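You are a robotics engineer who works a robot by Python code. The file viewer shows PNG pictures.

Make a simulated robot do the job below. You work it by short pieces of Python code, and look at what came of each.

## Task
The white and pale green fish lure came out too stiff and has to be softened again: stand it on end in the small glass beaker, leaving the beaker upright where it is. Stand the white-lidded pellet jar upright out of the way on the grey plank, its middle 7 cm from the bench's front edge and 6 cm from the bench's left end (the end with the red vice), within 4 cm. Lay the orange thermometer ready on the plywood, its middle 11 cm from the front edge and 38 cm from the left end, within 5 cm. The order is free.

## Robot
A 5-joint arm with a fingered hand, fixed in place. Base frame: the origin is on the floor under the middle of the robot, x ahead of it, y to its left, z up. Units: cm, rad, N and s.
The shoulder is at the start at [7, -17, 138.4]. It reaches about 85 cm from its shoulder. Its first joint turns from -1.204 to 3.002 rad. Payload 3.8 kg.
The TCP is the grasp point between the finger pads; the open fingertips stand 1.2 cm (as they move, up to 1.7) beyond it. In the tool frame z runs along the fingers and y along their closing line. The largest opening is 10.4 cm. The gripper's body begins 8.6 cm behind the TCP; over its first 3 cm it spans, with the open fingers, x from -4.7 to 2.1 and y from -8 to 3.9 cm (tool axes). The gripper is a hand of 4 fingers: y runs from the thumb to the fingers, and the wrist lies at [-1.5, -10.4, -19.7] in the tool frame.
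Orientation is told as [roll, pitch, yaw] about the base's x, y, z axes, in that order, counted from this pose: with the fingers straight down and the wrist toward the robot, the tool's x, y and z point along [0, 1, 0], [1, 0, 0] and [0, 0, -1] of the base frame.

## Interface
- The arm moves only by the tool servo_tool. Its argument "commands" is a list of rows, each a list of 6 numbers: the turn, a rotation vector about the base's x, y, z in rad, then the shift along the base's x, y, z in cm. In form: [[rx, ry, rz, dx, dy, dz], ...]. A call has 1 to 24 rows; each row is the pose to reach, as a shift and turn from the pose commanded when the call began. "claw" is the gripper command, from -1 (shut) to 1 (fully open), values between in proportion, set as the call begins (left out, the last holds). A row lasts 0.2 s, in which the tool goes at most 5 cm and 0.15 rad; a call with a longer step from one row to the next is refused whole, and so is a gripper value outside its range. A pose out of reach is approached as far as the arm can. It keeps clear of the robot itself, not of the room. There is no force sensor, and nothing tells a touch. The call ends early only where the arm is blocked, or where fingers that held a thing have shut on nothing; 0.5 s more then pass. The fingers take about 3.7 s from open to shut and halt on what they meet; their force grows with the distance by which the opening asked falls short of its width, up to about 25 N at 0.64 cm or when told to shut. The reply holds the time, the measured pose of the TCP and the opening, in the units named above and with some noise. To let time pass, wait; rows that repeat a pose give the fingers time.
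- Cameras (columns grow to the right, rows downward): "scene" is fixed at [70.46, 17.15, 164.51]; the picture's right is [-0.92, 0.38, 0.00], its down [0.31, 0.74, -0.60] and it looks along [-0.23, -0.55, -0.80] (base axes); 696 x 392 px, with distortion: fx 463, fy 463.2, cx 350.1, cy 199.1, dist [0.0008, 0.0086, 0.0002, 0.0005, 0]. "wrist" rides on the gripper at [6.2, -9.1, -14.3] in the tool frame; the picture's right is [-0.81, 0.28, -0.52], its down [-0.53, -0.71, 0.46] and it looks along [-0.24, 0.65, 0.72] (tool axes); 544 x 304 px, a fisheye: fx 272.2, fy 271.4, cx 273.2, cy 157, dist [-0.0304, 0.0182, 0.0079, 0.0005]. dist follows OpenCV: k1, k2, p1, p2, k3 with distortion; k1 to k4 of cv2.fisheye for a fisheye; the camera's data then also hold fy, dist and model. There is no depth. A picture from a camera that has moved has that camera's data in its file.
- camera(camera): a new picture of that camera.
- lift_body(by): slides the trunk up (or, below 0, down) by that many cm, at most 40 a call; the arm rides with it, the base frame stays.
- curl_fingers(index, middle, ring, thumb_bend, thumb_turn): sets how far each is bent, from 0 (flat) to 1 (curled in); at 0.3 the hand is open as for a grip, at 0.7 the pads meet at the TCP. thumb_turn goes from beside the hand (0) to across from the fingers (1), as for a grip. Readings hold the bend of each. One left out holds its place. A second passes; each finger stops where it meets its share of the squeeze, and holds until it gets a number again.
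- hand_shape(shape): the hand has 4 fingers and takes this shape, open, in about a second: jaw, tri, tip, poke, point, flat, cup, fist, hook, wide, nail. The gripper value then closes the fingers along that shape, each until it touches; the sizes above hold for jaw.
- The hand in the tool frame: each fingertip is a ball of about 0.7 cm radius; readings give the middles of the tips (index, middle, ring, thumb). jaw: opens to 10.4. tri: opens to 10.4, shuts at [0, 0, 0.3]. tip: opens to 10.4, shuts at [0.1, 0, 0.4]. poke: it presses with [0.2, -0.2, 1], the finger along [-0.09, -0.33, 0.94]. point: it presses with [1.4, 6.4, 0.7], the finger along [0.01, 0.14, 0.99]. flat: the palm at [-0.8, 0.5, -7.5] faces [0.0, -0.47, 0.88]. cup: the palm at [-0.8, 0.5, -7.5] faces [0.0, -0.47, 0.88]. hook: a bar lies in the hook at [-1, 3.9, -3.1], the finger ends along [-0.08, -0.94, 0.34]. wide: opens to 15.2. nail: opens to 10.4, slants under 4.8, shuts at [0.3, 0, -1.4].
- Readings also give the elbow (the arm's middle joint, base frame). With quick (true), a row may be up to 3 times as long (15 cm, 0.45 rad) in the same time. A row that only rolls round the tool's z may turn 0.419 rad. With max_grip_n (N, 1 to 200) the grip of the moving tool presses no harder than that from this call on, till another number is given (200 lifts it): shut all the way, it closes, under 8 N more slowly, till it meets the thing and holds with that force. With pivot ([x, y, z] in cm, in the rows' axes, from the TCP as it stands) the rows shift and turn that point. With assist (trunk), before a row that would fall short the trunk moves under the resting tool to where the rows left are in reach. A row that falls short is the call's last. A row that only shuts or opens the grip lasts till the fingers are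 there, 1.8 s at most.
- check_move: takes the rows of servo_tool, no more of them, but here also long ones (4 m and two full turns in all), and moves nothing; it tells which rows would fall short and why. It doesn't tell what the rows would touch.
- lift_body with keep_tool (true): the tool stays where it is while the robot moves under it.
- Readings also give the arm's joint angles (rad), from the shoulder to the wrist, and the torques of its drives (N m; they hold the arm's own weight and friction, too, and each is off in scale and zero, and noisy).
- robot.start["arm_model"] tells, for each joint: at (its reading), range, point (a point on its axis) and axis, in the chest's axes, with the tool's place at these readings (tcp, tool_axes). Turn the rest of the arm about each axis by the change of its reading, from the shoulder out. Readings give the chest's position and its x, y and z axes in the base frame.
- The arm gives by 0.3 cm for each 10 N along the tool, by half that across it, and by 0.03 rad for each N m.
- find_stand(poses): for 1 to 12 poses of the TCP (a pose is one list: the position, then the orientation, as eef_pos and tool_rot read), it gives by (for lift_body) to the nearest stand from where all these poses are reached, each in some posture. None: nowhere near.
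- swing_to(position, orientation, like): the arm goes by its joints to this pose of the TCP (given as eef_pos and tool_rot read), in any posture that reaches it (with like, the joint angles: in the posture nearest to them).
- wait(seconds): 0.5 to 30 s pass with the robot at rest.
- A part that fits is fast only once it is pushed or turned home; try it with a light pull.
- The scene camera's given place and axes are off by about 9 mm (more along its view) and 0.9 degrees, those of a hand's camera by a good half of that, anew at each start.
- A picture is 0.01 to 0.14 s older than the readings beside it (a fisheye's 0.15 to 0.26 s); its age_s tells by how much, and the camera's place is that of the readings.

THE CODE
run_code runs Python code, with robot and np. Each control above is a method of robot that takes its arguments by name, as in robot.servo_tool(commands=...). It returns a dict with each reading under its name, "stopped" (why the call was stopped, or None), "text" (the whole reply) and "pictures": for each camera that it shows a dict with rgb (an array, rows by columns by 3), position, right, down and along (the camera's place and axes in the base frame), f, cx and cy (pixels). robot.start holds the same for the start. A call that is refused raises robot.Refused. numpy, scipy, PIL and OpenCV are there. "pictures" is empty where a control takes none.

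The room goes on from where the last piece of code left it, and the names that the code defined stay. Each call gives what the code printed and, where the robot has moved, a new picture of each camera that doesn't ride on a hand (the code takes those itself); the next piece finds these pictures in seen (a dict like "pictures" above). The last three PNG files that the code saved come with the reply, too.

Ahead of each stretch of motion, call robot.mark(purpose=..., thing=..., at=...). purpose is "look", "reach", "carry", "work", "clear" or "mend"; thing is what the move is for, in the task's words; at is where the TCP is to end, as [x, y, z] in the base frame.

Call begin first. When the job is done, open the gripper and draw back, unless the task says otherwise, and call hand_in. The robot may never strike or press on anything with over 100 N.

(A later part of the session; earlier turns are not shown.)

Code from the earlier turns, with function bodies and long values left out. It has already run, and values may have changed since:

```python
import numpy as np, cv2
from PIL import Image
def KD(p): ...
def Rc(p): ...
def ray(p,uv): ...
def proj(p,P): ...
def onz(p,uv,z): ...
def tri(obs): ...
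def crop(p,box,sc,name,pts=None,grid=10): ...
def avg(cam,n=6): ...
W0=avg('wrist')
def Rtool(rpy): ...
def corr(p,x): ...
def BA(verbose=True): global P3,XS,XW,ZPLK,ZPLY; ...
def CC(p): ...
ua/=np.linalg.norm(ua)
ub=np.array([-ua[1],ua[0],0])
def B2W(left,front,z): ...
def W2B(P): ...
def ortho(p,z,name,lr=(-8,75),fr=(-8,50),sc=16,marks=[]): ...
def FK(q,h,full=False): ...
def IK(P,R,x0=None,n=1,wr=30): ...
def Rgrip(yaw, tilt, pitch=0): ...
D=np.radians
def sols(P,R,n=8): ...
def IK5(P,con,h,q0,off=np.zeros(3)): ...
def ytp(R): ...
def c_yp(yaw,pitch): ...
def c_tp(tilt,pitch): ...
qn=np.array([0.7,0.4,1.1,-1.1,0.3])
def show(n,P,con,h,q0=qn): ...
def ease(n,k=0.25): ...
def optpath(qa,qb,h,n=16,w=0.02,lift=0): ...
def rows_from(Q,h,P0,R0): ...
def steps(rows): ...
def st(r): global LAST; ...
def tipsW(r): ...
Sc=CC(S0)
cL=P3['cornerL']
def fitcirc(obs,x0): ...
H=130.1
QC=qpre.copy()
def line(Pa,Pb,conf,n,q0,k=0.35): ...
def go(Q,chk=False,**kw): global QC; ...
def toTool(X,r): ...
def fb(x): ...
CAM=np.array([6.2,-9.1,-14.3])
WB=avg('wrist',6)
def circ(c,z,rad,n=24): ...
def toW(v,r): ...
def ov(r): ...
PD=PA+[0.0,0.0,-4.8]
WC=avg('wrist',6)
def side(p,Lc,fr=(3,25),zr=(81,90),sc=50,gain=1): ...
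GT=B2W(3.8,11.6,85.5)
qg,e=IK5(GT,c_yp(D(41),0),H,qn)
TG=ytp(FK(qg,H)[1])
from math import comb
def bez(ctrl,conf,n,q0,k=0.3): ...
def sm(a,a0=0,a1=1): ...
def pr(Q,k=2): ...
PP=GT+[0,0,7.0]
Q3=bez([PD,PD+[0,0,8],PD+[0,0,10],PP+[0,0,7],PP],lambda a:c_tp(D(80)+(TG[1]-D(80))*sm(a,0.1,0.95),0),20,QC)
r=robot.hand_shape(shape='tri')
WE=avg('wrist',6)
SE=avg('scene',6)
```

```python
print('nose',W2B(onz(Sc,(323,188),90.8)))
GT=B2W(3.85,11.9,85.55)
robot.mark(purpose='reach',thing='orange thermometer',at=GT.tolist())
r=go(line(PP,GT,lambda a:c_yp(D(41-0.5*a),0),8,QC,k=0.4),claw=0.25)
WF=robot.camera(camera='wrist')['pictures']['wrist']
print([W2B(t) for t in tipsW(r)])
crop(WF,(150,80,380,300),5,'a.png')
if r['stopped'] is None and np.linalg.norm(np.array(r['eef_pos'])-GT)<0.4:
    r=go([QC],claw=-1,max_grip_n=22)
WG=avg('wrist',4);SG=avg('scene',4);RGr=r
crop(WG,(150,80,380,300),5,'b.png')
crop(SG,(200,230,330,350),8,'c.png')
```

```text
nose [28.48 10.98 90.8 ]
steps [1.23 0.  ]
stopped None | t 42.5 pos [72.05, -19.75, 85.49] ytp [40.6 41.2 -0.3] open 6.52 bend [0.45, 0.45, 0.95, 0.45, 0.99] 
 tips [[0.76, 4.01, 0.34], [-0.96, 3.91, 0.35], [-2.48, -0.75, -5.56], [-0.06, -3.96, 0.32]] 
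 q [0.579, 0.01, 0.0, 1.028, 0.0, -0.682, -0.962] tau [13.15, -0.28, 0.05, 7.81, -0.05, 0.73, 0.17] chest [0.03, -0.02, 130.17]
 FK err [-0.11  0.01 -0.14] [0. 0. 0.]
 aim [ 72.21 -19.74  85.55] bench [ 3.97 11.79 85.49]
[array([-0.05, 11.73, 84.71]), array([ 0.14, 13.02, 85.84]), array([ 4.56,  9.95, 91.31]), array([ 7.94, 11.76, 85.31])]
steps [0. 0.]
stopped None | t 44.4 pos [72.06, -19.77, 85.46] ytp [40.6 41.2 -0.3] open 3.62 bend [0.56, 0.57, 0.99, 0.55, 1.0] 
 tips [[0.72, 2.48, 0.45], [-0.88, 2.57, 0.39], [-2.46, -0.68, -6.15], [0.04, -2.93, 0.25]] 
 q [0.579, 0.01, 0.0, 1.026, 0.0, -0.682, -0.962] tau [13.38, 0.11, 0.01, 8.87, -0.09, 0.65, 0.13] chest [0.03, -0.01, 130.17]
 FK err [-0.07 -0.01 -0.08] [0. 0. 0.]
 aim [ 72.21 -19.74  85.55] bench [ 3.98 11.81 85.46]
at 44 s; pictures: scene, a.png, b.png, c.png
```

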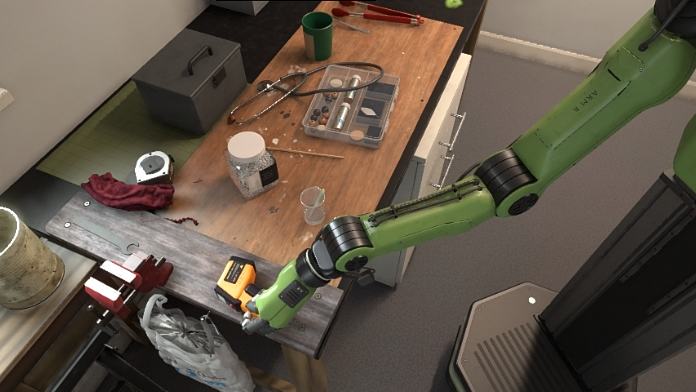

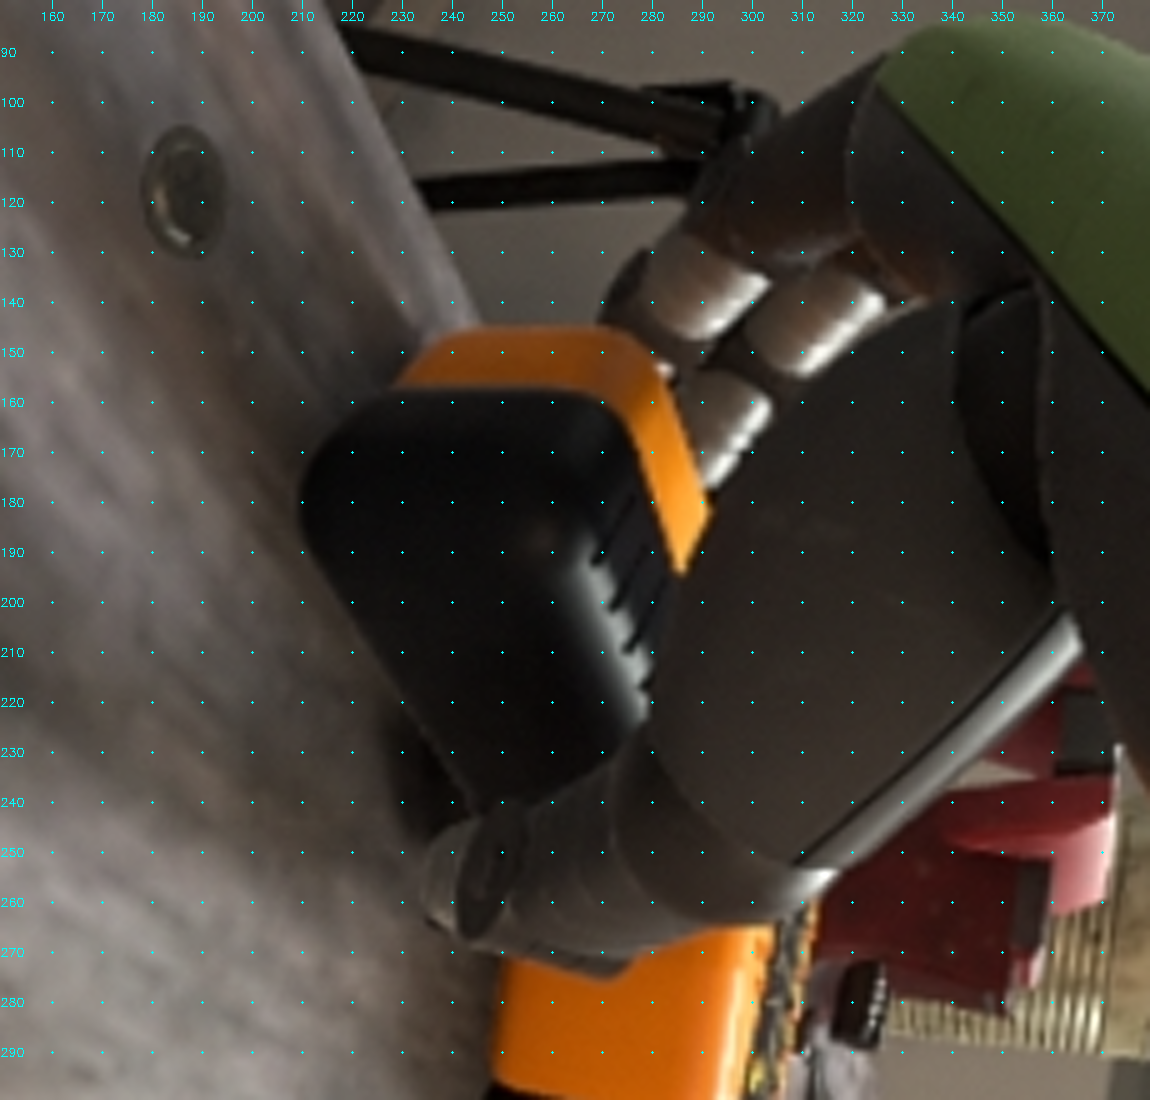

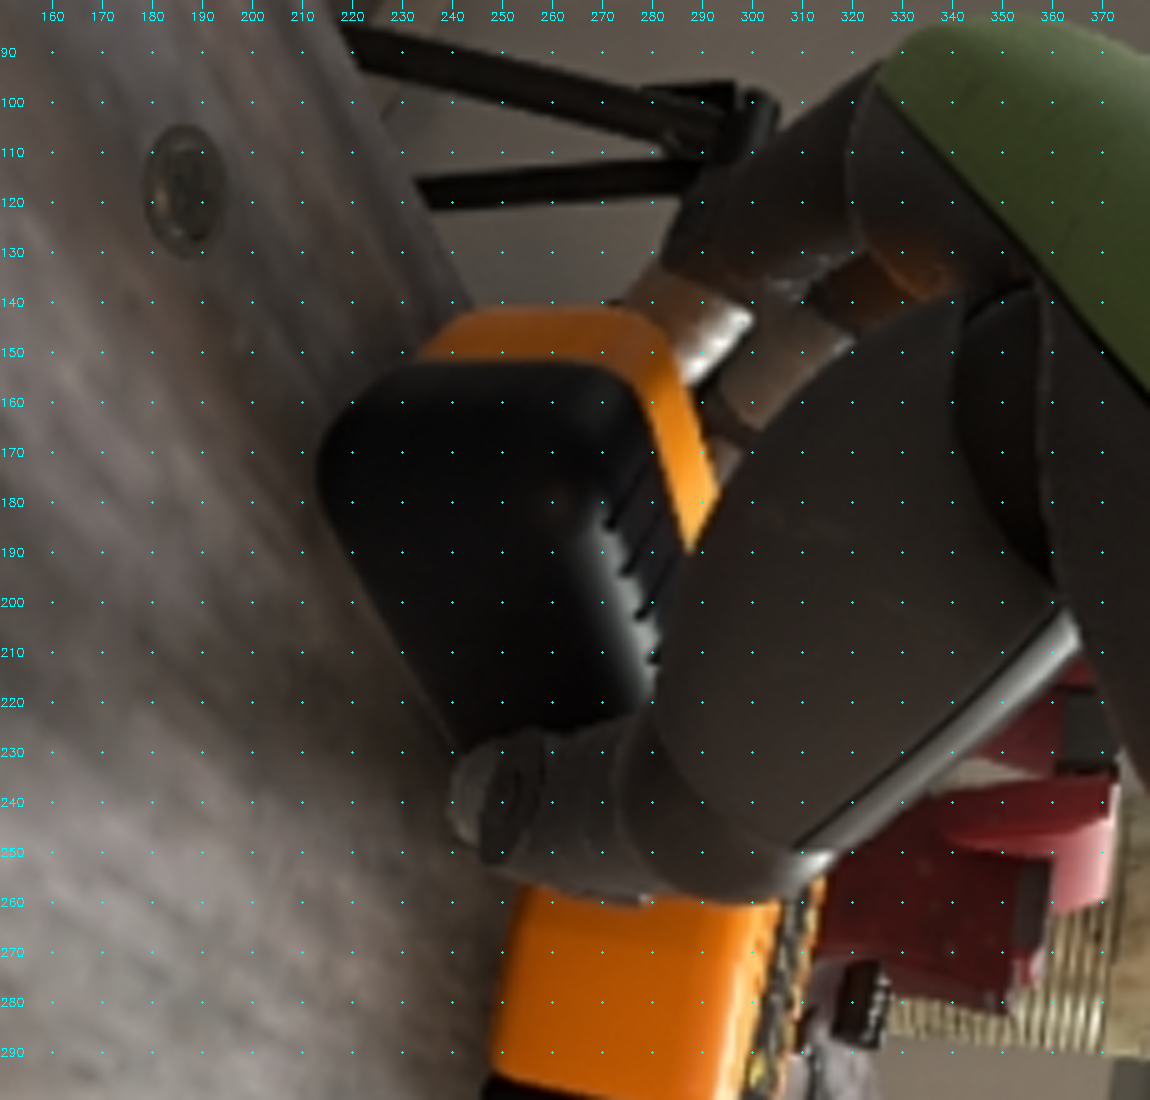

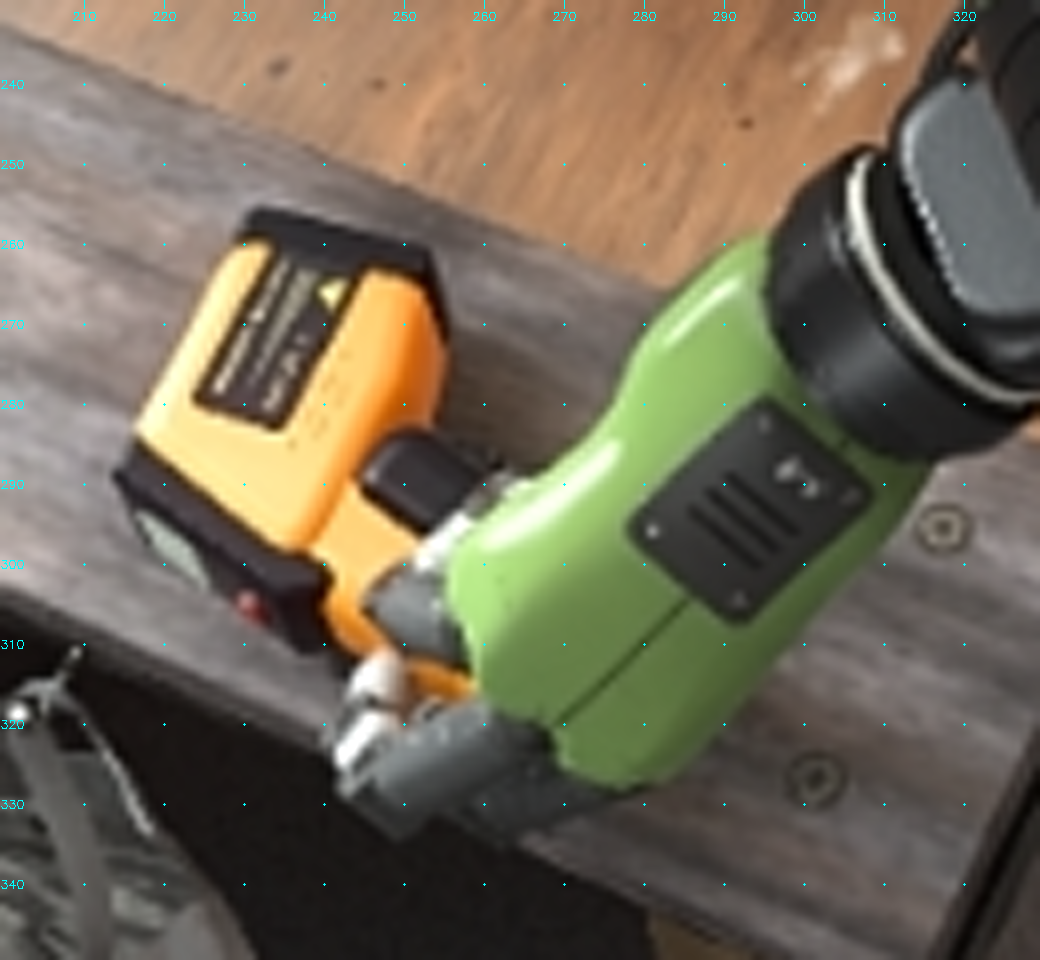

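```python
for uv,z in (((249,334.5),88.8),((242,328),88.8),((260,334.5),87.8),((240,322),86.5),((277,327.5),92),((266,333),88.5)): print(toTool(onz(Sc,uv,z),RGr))
top=[((231,255.7),87.2),((252.3,260.7),87.2),((216,283.3),87.0),((214,288),86.7),((238,311),84),((255.5,273),83.7),((262.5,288),85)]
OUT=[W2B(onz(Sc,uv,z))[:2] for uv,z in top];print(np.array(OUT))
poly=np.array([(0.9,7.9),(3.9,6.8),(5.3,7.5),(6.2,13.3),(7.1,13.3),(7.3,15.5),(10.4,17.1),(9.8,21.6),(2.6,20.8),(1.1,15)])
POLY=[toTool(B2W(l,f,85.4),RGr) for l,f in poly];TMID=toTool(B2W(5.1,14.7,85.4),RGr)
stick=[W2B(P3['stickend'])[:2],W2B(onz(Sc,(266,147.3),82))[:2]];print(stick)
KN=[np.array(v) for v in ([-1.1,4.9,-3.3],[1.2,4.6,-3.3],[-1,4.0,-1.2],[-.9,3.2,.4],[-1.3,3,-7],[-3.3,3,-3])]
def segd(p,a,b): t=np.clip((p-a)@(b-a)/((b-a)@(b-a)),0,1);return np.linalg.norm(p-a-t*(b-a))
TG=ytp(FK(QC,H)[1])
def evalp(l,f,h):
    q,e=IK5(B2W(l,f,85.4-1.66),c_tp(TG[1],0),h,[-.2,.5,1.7,-.7,-.4],off=TMID);p_,R_=FK(q,h)
    pl=[W2B(p_+R_@v)[:2] for v in POLY]
    ds=min(min(segd(v,*stick) for v in pl),min(segd(stick[0],pl[i-1],pl[i]) for i in range(len(pl))))-0.25
    if cv2.pointPolygonTest(np.array(pl,np.float32),tuple(map(float,stick[0])),False)>0: ds=-1
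    kn=[W2B(p_+R_@v) for v in KN]
    db=min(np.linalg.norm(k[:2]-[27.15,12.9])-2.6-0.9 for k in kn);dn=min(np.linalg.norm(k-[28.5,11,90.3])-1.5 for k in kn)
    dt=min(segd(np.array([27.15,12.9]),pl[i-1],pl[i]) for i in range(len(pl)))-2.7
    print(l,f,h,'yaw %.0f stick %.1f beaker %.1f nose %.1f th-beaker %.1f minF %.1f'%(np.degrees(ytp(R_)[0]),ds,db,dn,dt,min(v[1] for v in pl)),pl[6],pl[7])
    return q
for h in (130.1,141):
    for l,f in ((38,11),(37,10),(36.5,10),(36.5,9.5),(37,9),(36,10)): evalp(l,f,h)
```

```text
[-0.5   6.41 -4.04]
[-1.75  6.03 -2.94]
[ 1.12  5.35 -4.12]
[-1.58  4.79 -0.03]
[ 0.74  4.12 -9.37]
[ 1.39  4.84 -5.29]
[[ 9.57 21.33]
 [10.23 17.13]
 [ 3.71 20.9 ]
 [ 2.87 20.86]
 [ 1.58 15.67]
 [ 9.6  16.72]
 [ 6.93 13.47]]
[array([44.62, 13.64]), array([40.17, 31.77])]
38 11 130.1 yaw 20 stick 0.1 beaker 1.6 nose 2.9 th-beaker 4.1 minF 4.0 [43.8  11.43] [44.79 15.86]
37 10 130.1 yaw 22 stick 0.4 beaker 1.9 nose 3.0 th-beaker 3.5 minF 2.9 [42.79 10.59] [43.65 15.05]
36.5 10 130.1 yaw 22 stick 0.9 beaker 1.7 nose 2.9 th-beaker 3.1 minF 2.9 [42.29 10.61] [43.13 15.07]
36.5 9.5 130.1 yaw 23 stick 1.0 beaker 2.2 nose 3.1 th-beaker 3.2 minF 2.3 [42.28 10.17] [43.08 14.64]
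37 9 130.1 yaw 23 stick 0.7 beaker 2.9 nose 3.8 th-beaker 3.9 minF 1.8 [42.78  9.71] [43.55 14.18]
36 10 130.1 yaw 23 stick 1.4 beaker 1.5 nose 2.5 th-beaker 2.6 minF 2.9 [41.78 10.64] [42.61 15.1 ]
38 11 141 yaw 25 stick 0.2 beaker 2.1 nose 3.2 th-beaker 4.2 minF 3.7 [43.75 11.9 ] [44.37 16.4 ]
37 10 141 yaw 26 stick 0.6 beaker 2.5 nose 3.4 th-beaker 3.6 minF 2.6 [42.73 11.02] [43.25 15.53]
36.5 10 141 yaw 27 stick 1.1 beaker 2.1 nose 3.1 th-beaker 3.1 minF 2.6 [42.22 11.04] [42.74 15.55]
36.5 9.5 141 yaw 27 stick 1.3 beaker 2.6 nose 3.4 th-beaker 3.2 minF 2.1 [42.22 10.58] [42.7 15.1]
37 9 141 yaw 27 stick 0.9 beaker 3.3 nose 4.0 th-beaker 3.9 minF 1.6 [42.71 10.11] [43.17 14.63]
36 10 141 yaw 27 stick 1.6 beaker 1.8 nose 2.7 th-beaker 2.6 minF 2.6 [41.72 11.05] [42.22 15.57]
at 44 s; pictures: none, as the robot has not moved
```

```python
PU=GT+[0,0,2.5]
robot.mark(purpose='carry',thing='orange thermometer',at=PU.tolist())
r=go(line(GT,PU,lambda a:c_tp(TG[1],0),5,QC,k=0.5))
WH=avg('wrist',4);SH=avg('scene',4);RH=r
crop(WH,(150,80,380,300),5,'b.png')
crop(SH,(200,230,330,350),8,'c.png')
```

```text
steps [0.77 0.  ]
stopped None | t 45.7 pos [72.33, -19.65, 87.92] ytp [40.6 41.  -0.2] open 3.57 bend [0.56, 0.57, 1.0, 0.55, 1.0] 
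 tips [[0.97, 2.49, 0.44], [-0.84, 2.42, 0.43], [-2.47, -0.38, -6.57], [0.1, -2.91, 0.32]] 
 q [0.578, 0.009, 0.0, 1.119, 0.0, -0.773, -0.96] tau [14.15, -0.68, 0.34, 9.94, -0.11, 0.77, 0.05] chest [0.05, -0.02, 130.17]
 FK err [ 0.15  0.01 -0.23] [0. 0. 0.]
 aim [ 72.21 -19.74  88.05] bench [ 3.7  11.92 87.92]
at 46 s; pictures: scene, b.png, c.png
```

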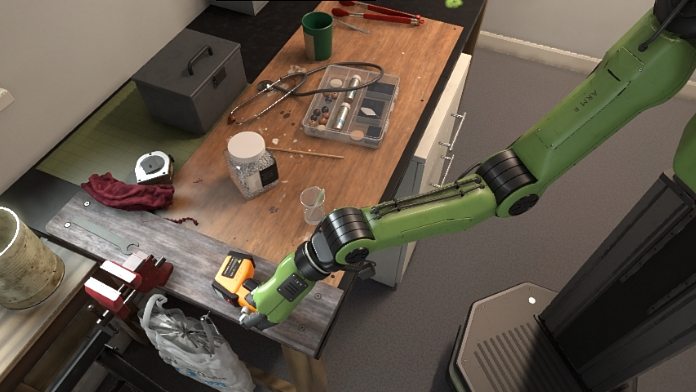

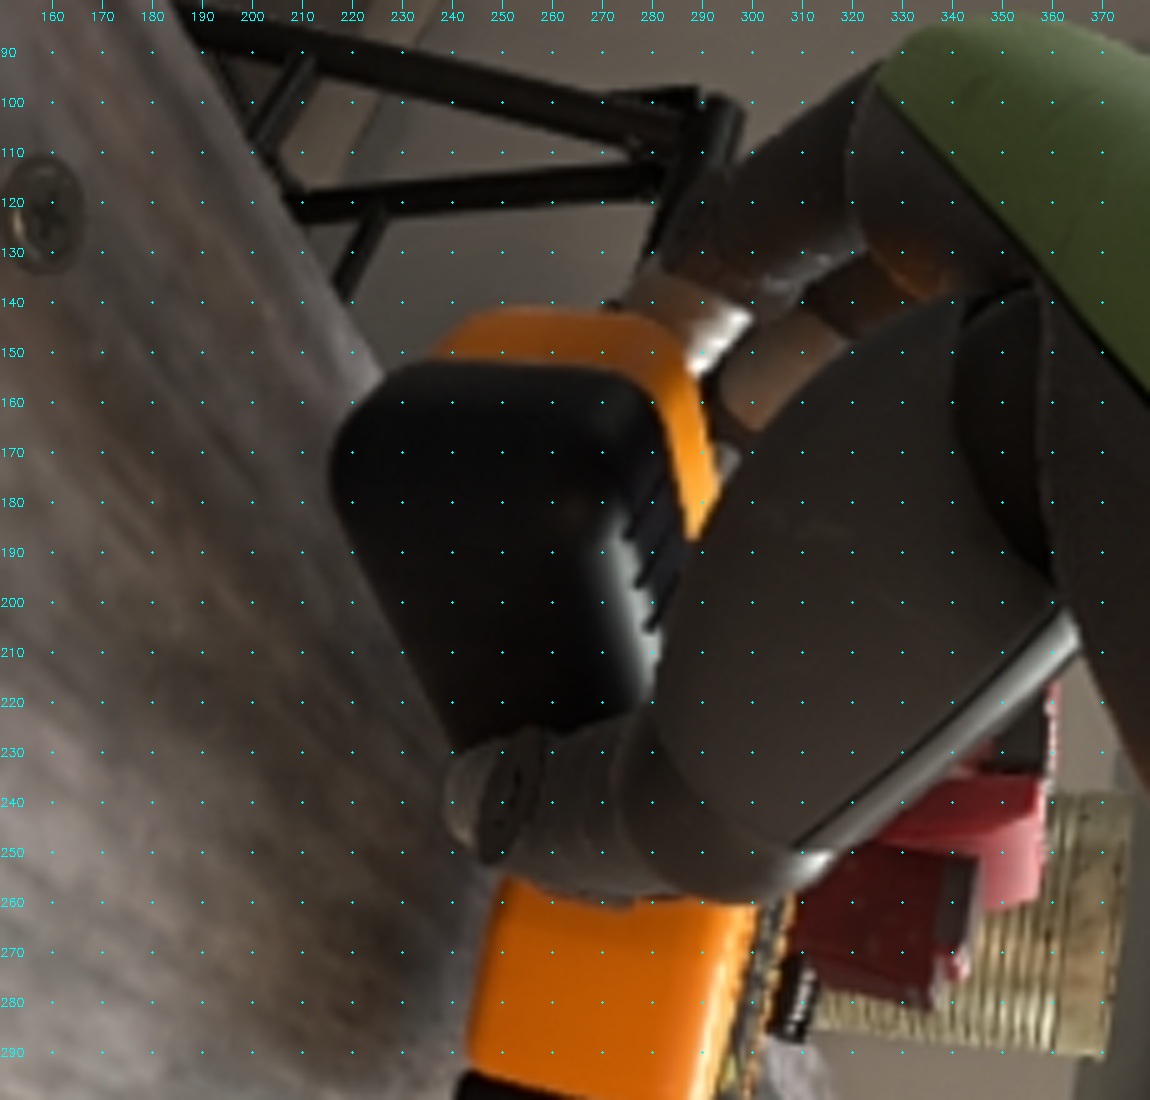

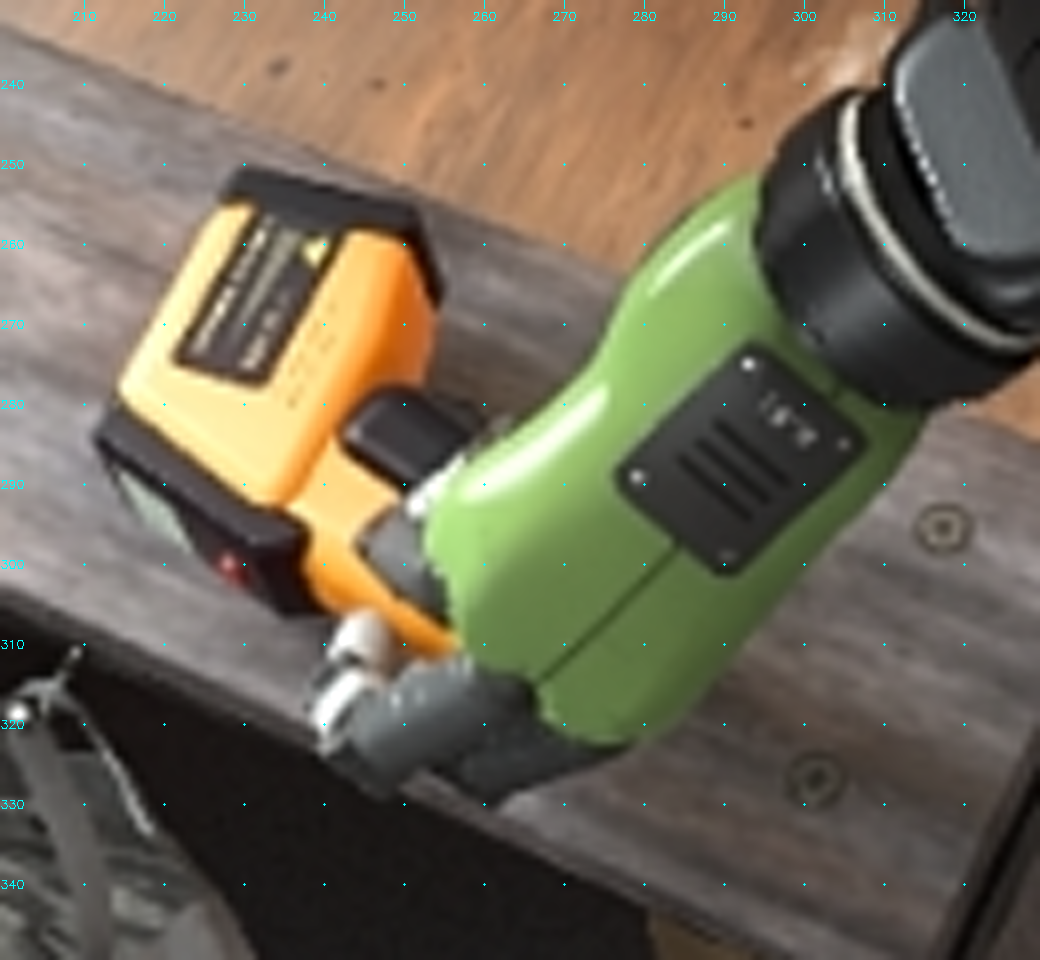

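```python
TP=TG[1]-D(1)
qp,e=IK5(B2W(36.5,9.3,85.4-1.66+0.05),c_tp(TP,0),H,[-.2,.5,1.7,-.7,-.4],off=TMID);PT_=FK(qp,H)[0];print(W2B(PT_),np.degrees(ytp(FK(qp,H)[1])))
PE=PT_+[0,0,4.5]+0.5*ua-0.3*ub
Q4=bez([PU,PU+[0,0,10],(PU+PE)/2+[0,0,12]-2*ub,PE+[0,0,14]+3*ua-1.5*ub,PE],lambda a:c_tp(TG[1]+(TP-TG[1])*a,0),24,QC,k=0.3)
pr(Q4)
mind=1e9
for q in Q4:
    p_,R_=FK(q,H)
    pts=[W2B(p_+R_@((POLY[i-1]*(1-t)+POLY[i]*t)))-[0,0,2.4] for i in range(len(POLY)) for t in (0,.25,.5,.75)]+[W2B(p_+R_@np.array(v)) for v in ([-1.1,6.4,-3.4],[1.3,5.6,-3.8],[-1.5,4.8,-.3],[1,3.3,1])]
    for P in pts:
        d=np.hypot(max(0,np.linalg.norm(P[:2]-[27.2,12.7])-2.8),max(0,P[2]-90.8));mind=min(mind,d)
print('clear',mind)
if mind>1.0:
    robot.mark(purpose='carry',thing='orange thermometer',at=PE.tolist())
    r=go(Q4)
    WI=avg('wrist',4);SI=avg('scene',4);RI=r
    R_=FK(qp,H)[1];foot=[np.r_[(PT_+R_@v)[:2],ZPLY] for v in POLY]
    crop(WI,(100,40,400,304),4,'b.png',proj(CC(WI),foot))
    crop(SI,(280,120,420,250),8,'c.png',proj(Sc,foot))
```

```text
[34.5   6.94 83.9 ] [21.6  40.24  0.  ]
[ 0.58  0.01  1.13 -0.78 -0.96] [40. 41. -0.] tcp [ 3.9 11.9 88.3] cam [11.9 -2.8 95. ] wr [ 13.  -1. 104.] elbow [ 28. -17. 103.]
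[ 0.57  0.01  1.2  -0.85 -0.95] [40. 41.  0.] tcp [ 4.2 11.8 90.2] cam [12.1 -2.9 96.9] wr [ 14.  -1. 106.] elbow [ 28. -17. 103.]
[ 0.54  0.03  1.37 -0.98 -0.94] [39. 41.  0.] tcp [ 5.9 11.3 93.2] cam [13.6 -3.6 99.9] wr [ 15.  -1. 109.] elbow [ 27. -18. 103.]
[ 0.48  0.07  1.57 -1.12 -0.89] [37. 41.  0.] tcp [ 9.4 10.5 95.8] cam [ 16.5  -4.7 102.5] wr [ 18.  -3. 112.] elbow [ 25. -19. 101.]
[ 0.4   0.12  1.75 -1.24 -0.82] [33. 41. -0.] tcp [13.6  9.5 97.5] cam [ 19.8  -6.1 104.2] wr [ 22.  -4. 113.] elbow [ 23. -21. 100.]
[ 0.33  0.19  1.9  -1.32 -0.73] [29. 41. -0.] tcp [18.1  8.5 98.5] cam [ 23.1  -7.4 105.2] wr [ 25.  -6. 114.] elbow [ 21. -23. 100.]
[ 0.25  0.28  2.02 -1.39 -0.62] [25. 41. -0.] tcp [22.6  7.7 98.9] cam [ 26.3  -8.6 105.7] wr [ 28.  -7. 115.] elbow [ 18. -26.  99.]
[ 0.15  0.39  2.12 -1.42 -0.47] [20. 41. -0.] tcp [27.2  6.9 98.6] cam [ 29.5  -9.6 105.4] wr [ 32.  -8. 115.] elbow [ 15. -30.  99.]
[ 0.03  0.5   2.17 -1.4  -0.3 ] [15. 40. -0.] tcp [31.6  6.4 97.1] cam [ 32.5 -10.3 104. ] wr [ 35.  -9. 113.] elbow [ 11. -33. 100.]
[-0.1   0.59  2.15 -1.28 -0.18] [14. 40. -0.] tcp [34.7  6.2 94. ] cam [ 35.3 -10.5 100.9] wr [ 38.  -9. 110.] elbow [  7. -36. 102.]
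[-0.17  0.59  2.07 -1.12 -0.18] [16. 40.  0.] tcp [35.3  6.4 90.6] cam [ 36.6 -10.2  97.5] wr [ 39.  -9. 107.] elbow [  5. -36. 102.]
[-0.18  0.57  2.02 -1.04 -0.22] [18. 40.  0.] tcp [35.   6.6 88.7] cam [ 36.9 -10.   95.6] wr [ 39.  -8. 105.] elbow [  5. -35. 101.]
[-0.18  0.57  2.01 -1.03 -0.22] [18. 40.  0.] tcp [35.   6.6 88.4] cam [36.9 -9.9 95.3] wr [ 39.  -8. 104.] elbow [  5. -35. 101.]
clear 2.070858493281109
steps [2.33 0.04]
stopped None | t 51.6 pos [46.38, -37.9, 88.23] ytp [18.2 40.  -0.1] open 3.46 bend [0.56, 0.56, 1.0, 0.55, 1.0] 
 tips [[0.77, 2.5, 0.42], [-0.86, 2.5, 0.4], [-2.47, -0.38, -6.57], [0.1, -2.91, 0.32]] 
 q [-0.171, 0.562, 0.0, 2.005, 0.0, -1.035, -0.223] tau [3.79, 10.39, 0.35, 8.71, 0.01, 0.59, 0.08] chest [0.05, -0.05, 130.17]
 FK err [-0.1  -0.02 -0.19] [0. 0. 0.]
 aim [ 46.4  -37.95  88.4 ] bench [34.97  6.58 88.23]
at 52 s; pictures: scene, b.png, c.png
```

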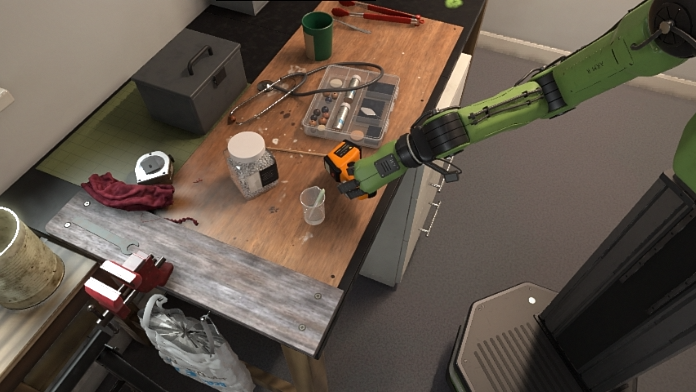

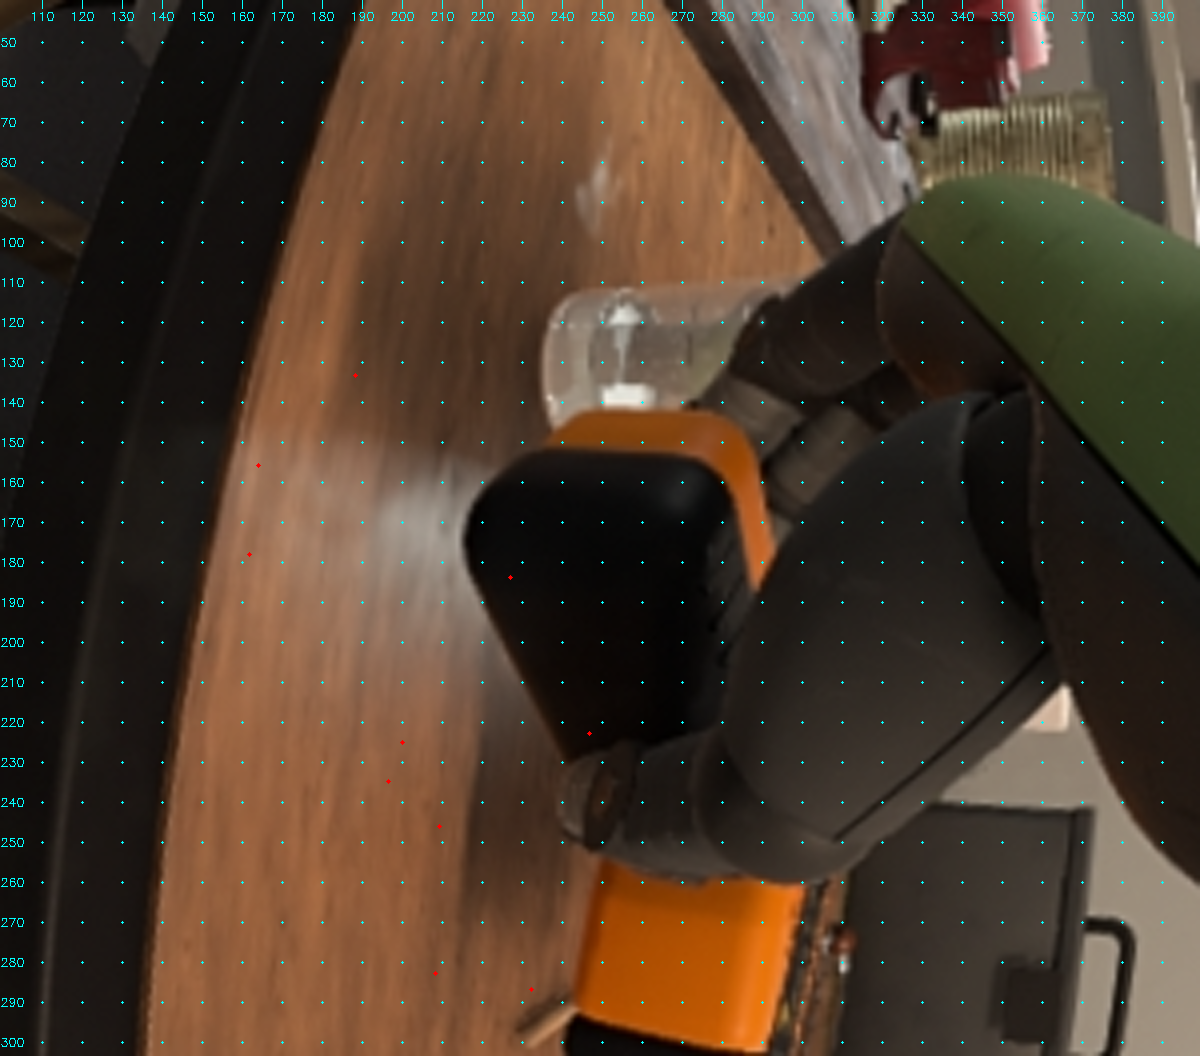

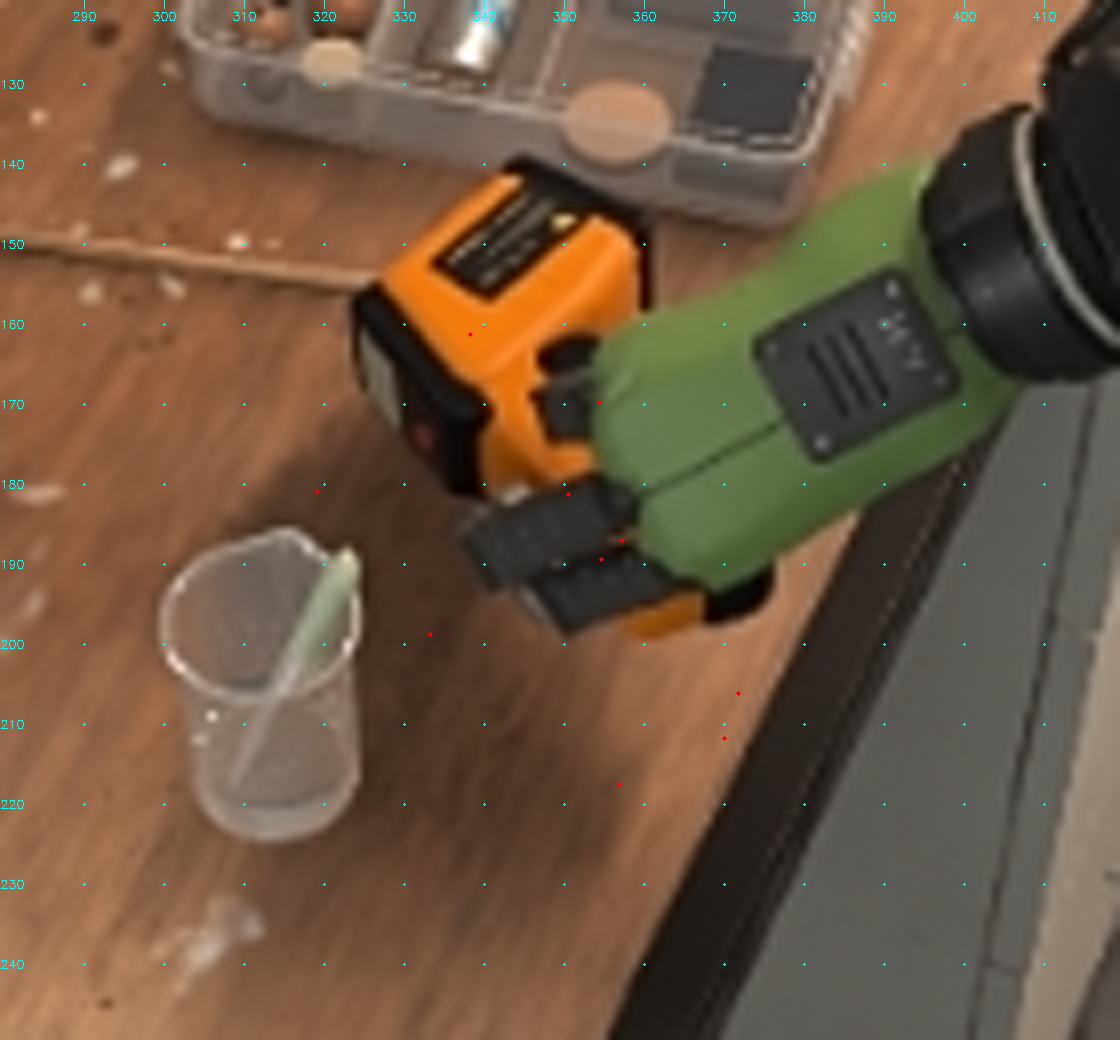

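```python
PT2=PT_+[0,0,0.05]
robot.mark(purpose='carry',thing='orange thermometer',at=PT2.tolist())
r=go(line(PE,PT2,lambda a:c_tp(TP,0),8,QC,k=0.5))
WJ=avg('wrist',4);SJ=avg('scene',4);RJ=r
crop(WJ,(100,40,400,304),4,'b.png')
crop(SJ,(280,120,420,250),8,'c.png')
```

```text
steps [0.86 0.01]
stopped None | t 53.6 pos [47.1, -37.98, 83.97] ytp [21.5 40.2 -0.2] open 3.46 bend [0.56, 0.57, 1.0, 0.55, 1.0] 
 tips [[0.77, 2.5, 0.42], [-0.8, 2.36, 0.35], [-2.47, -0.38, -6.57], [-0.03, -2.89, 0.25]] 
 q [-0.176, 0.504, 0.0, 1.862, 0.0, -0.86, -0.311] tau [4.46, 8.06, 0.27, 7.34, 0.0, 0.63, 0.23] chest [0.01, -0.02, 130.17]
 FK err [ 0.05 -0.17 -0.03] [ 0. -0. -0.]
 aim [ 46.97 -37.81  83.95] bench [34.52  7.15 83.97]
at 54 s; pictures: scene, b.png, c.png
```

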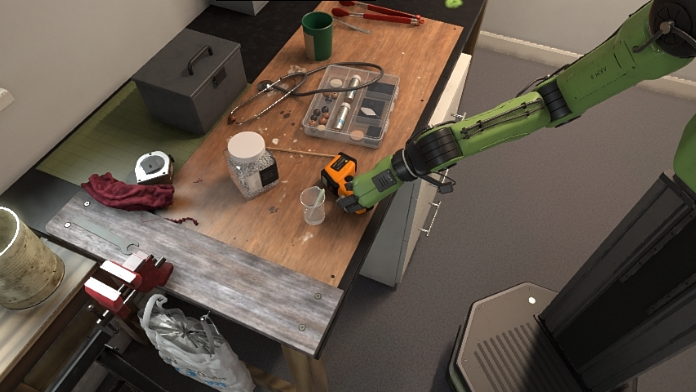

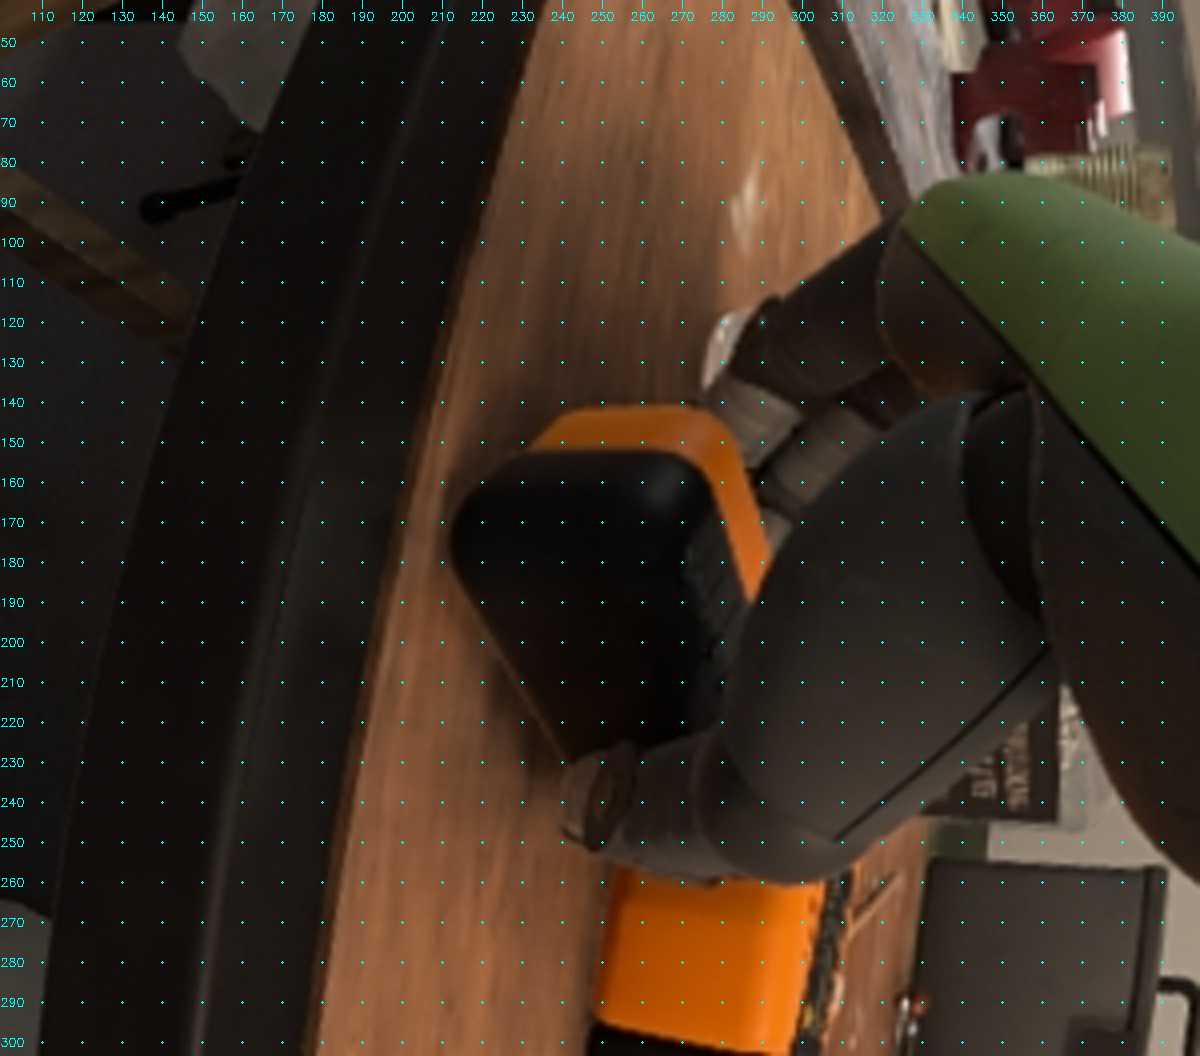

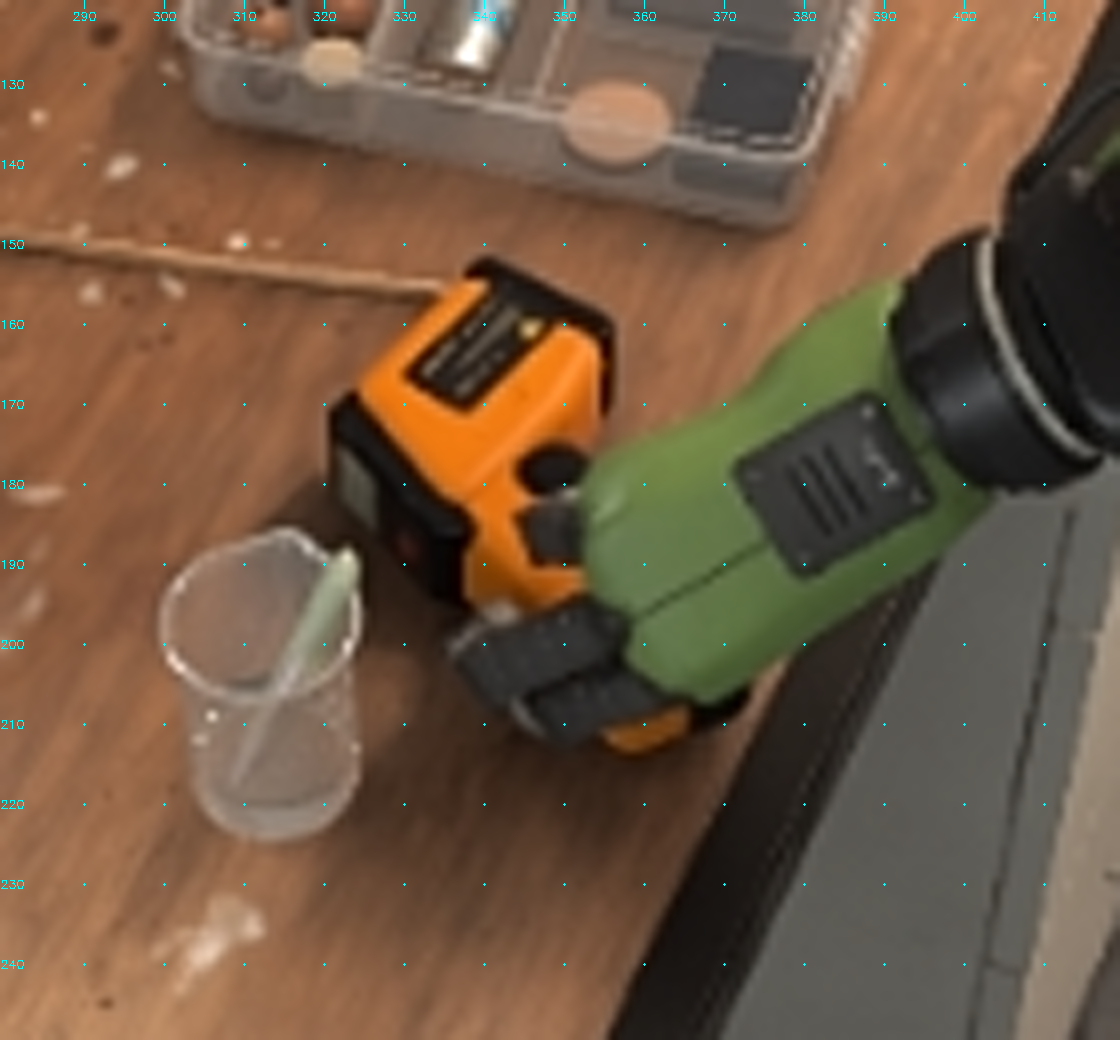

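```python
PC=PT2+[0,0,10]+1.5*ua+0.5*ub
robot.mark(purpose='clear',thing='orange thermometer',at=PC.tolist())
Q5=bez([PT2,PT2+[0,0,6],PC],lambda a:c_tp(TP-D(6)*sm(a,0.4,1),0),8,QC,k=0.4)
r=go(np.vstack([[QC],Q5]),claw=0.0)
SK=avg('scene',4);RK=r
crop(SK,(280,120,420,250),8,'c.png')
ortho(Sc|{'rgb':SK['rgb']},ZPLY+3.6,'a.png',lr=(20,52),fr=(-3,36),sc=26,marks=[(38,11,5)])
ortho(Sc|{'rgb':SK['rgb']},93.73,'b.png',lr=(24,37),fr=(23,36),sc=50,marks=[(30.41,29.37,3.75)])
PJ=B2W(30.41,29.37,93.15)
for y in (-48,-52,-56): show('jar',PJ,c_yp(D(y),0),H)
```

```text
steps [1.79 0.11]
stopped None | t 56.6 pos [46.28, -39.19, 94.01] ytp [ 1.  34.3  0.1] open 5.16 bend [0.5, 0.5, 0.95, 0.5, 1.0] 
 tips [[0.78, 3.2, 0.47], [-0.86, 3.24, 0.4], [-2.49, -0.67, -5.52], [0.02, -3.41, 0.28]] 
 q [-0.019, 0.597, 0.0, 2.096, 0.0, -1.424, -0.003] tau [5.66, 9.65, 0.5, 6.98, -0.08, 0.41, 0.07] chest [0.01, -0.03, 130.17]
 FK err [-0.01  0.04 -0.06] [0. 0. 0.]
 aim [ 46.25 -39.22  93.95] bench [35.95  7.43 94.01]
   jar e0.0 [ 0.85  0.5   0.78 -1.12  0.54] ytp [-48.   1.   0.] elbow [ 31. -33. 113.] wrist [ 58. -44. 113.]
   jar e0.0 [ 0.83  0.5   0.79 -1.13  0.63] ytp [-52.  -2.  -0.] elbow [ 31. -33. 112.] wrist [ 57. -44. 113.]
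   jar e0.0 [ 0.82  0.51  0.81 -1.13  0.72] ytp [-56.  -5.   0.] elbow [ 31. -33. 112.] wrist [ 57. -44. 113.]
at 57 s; pictures: scene, c.png, a.png, b.png
```

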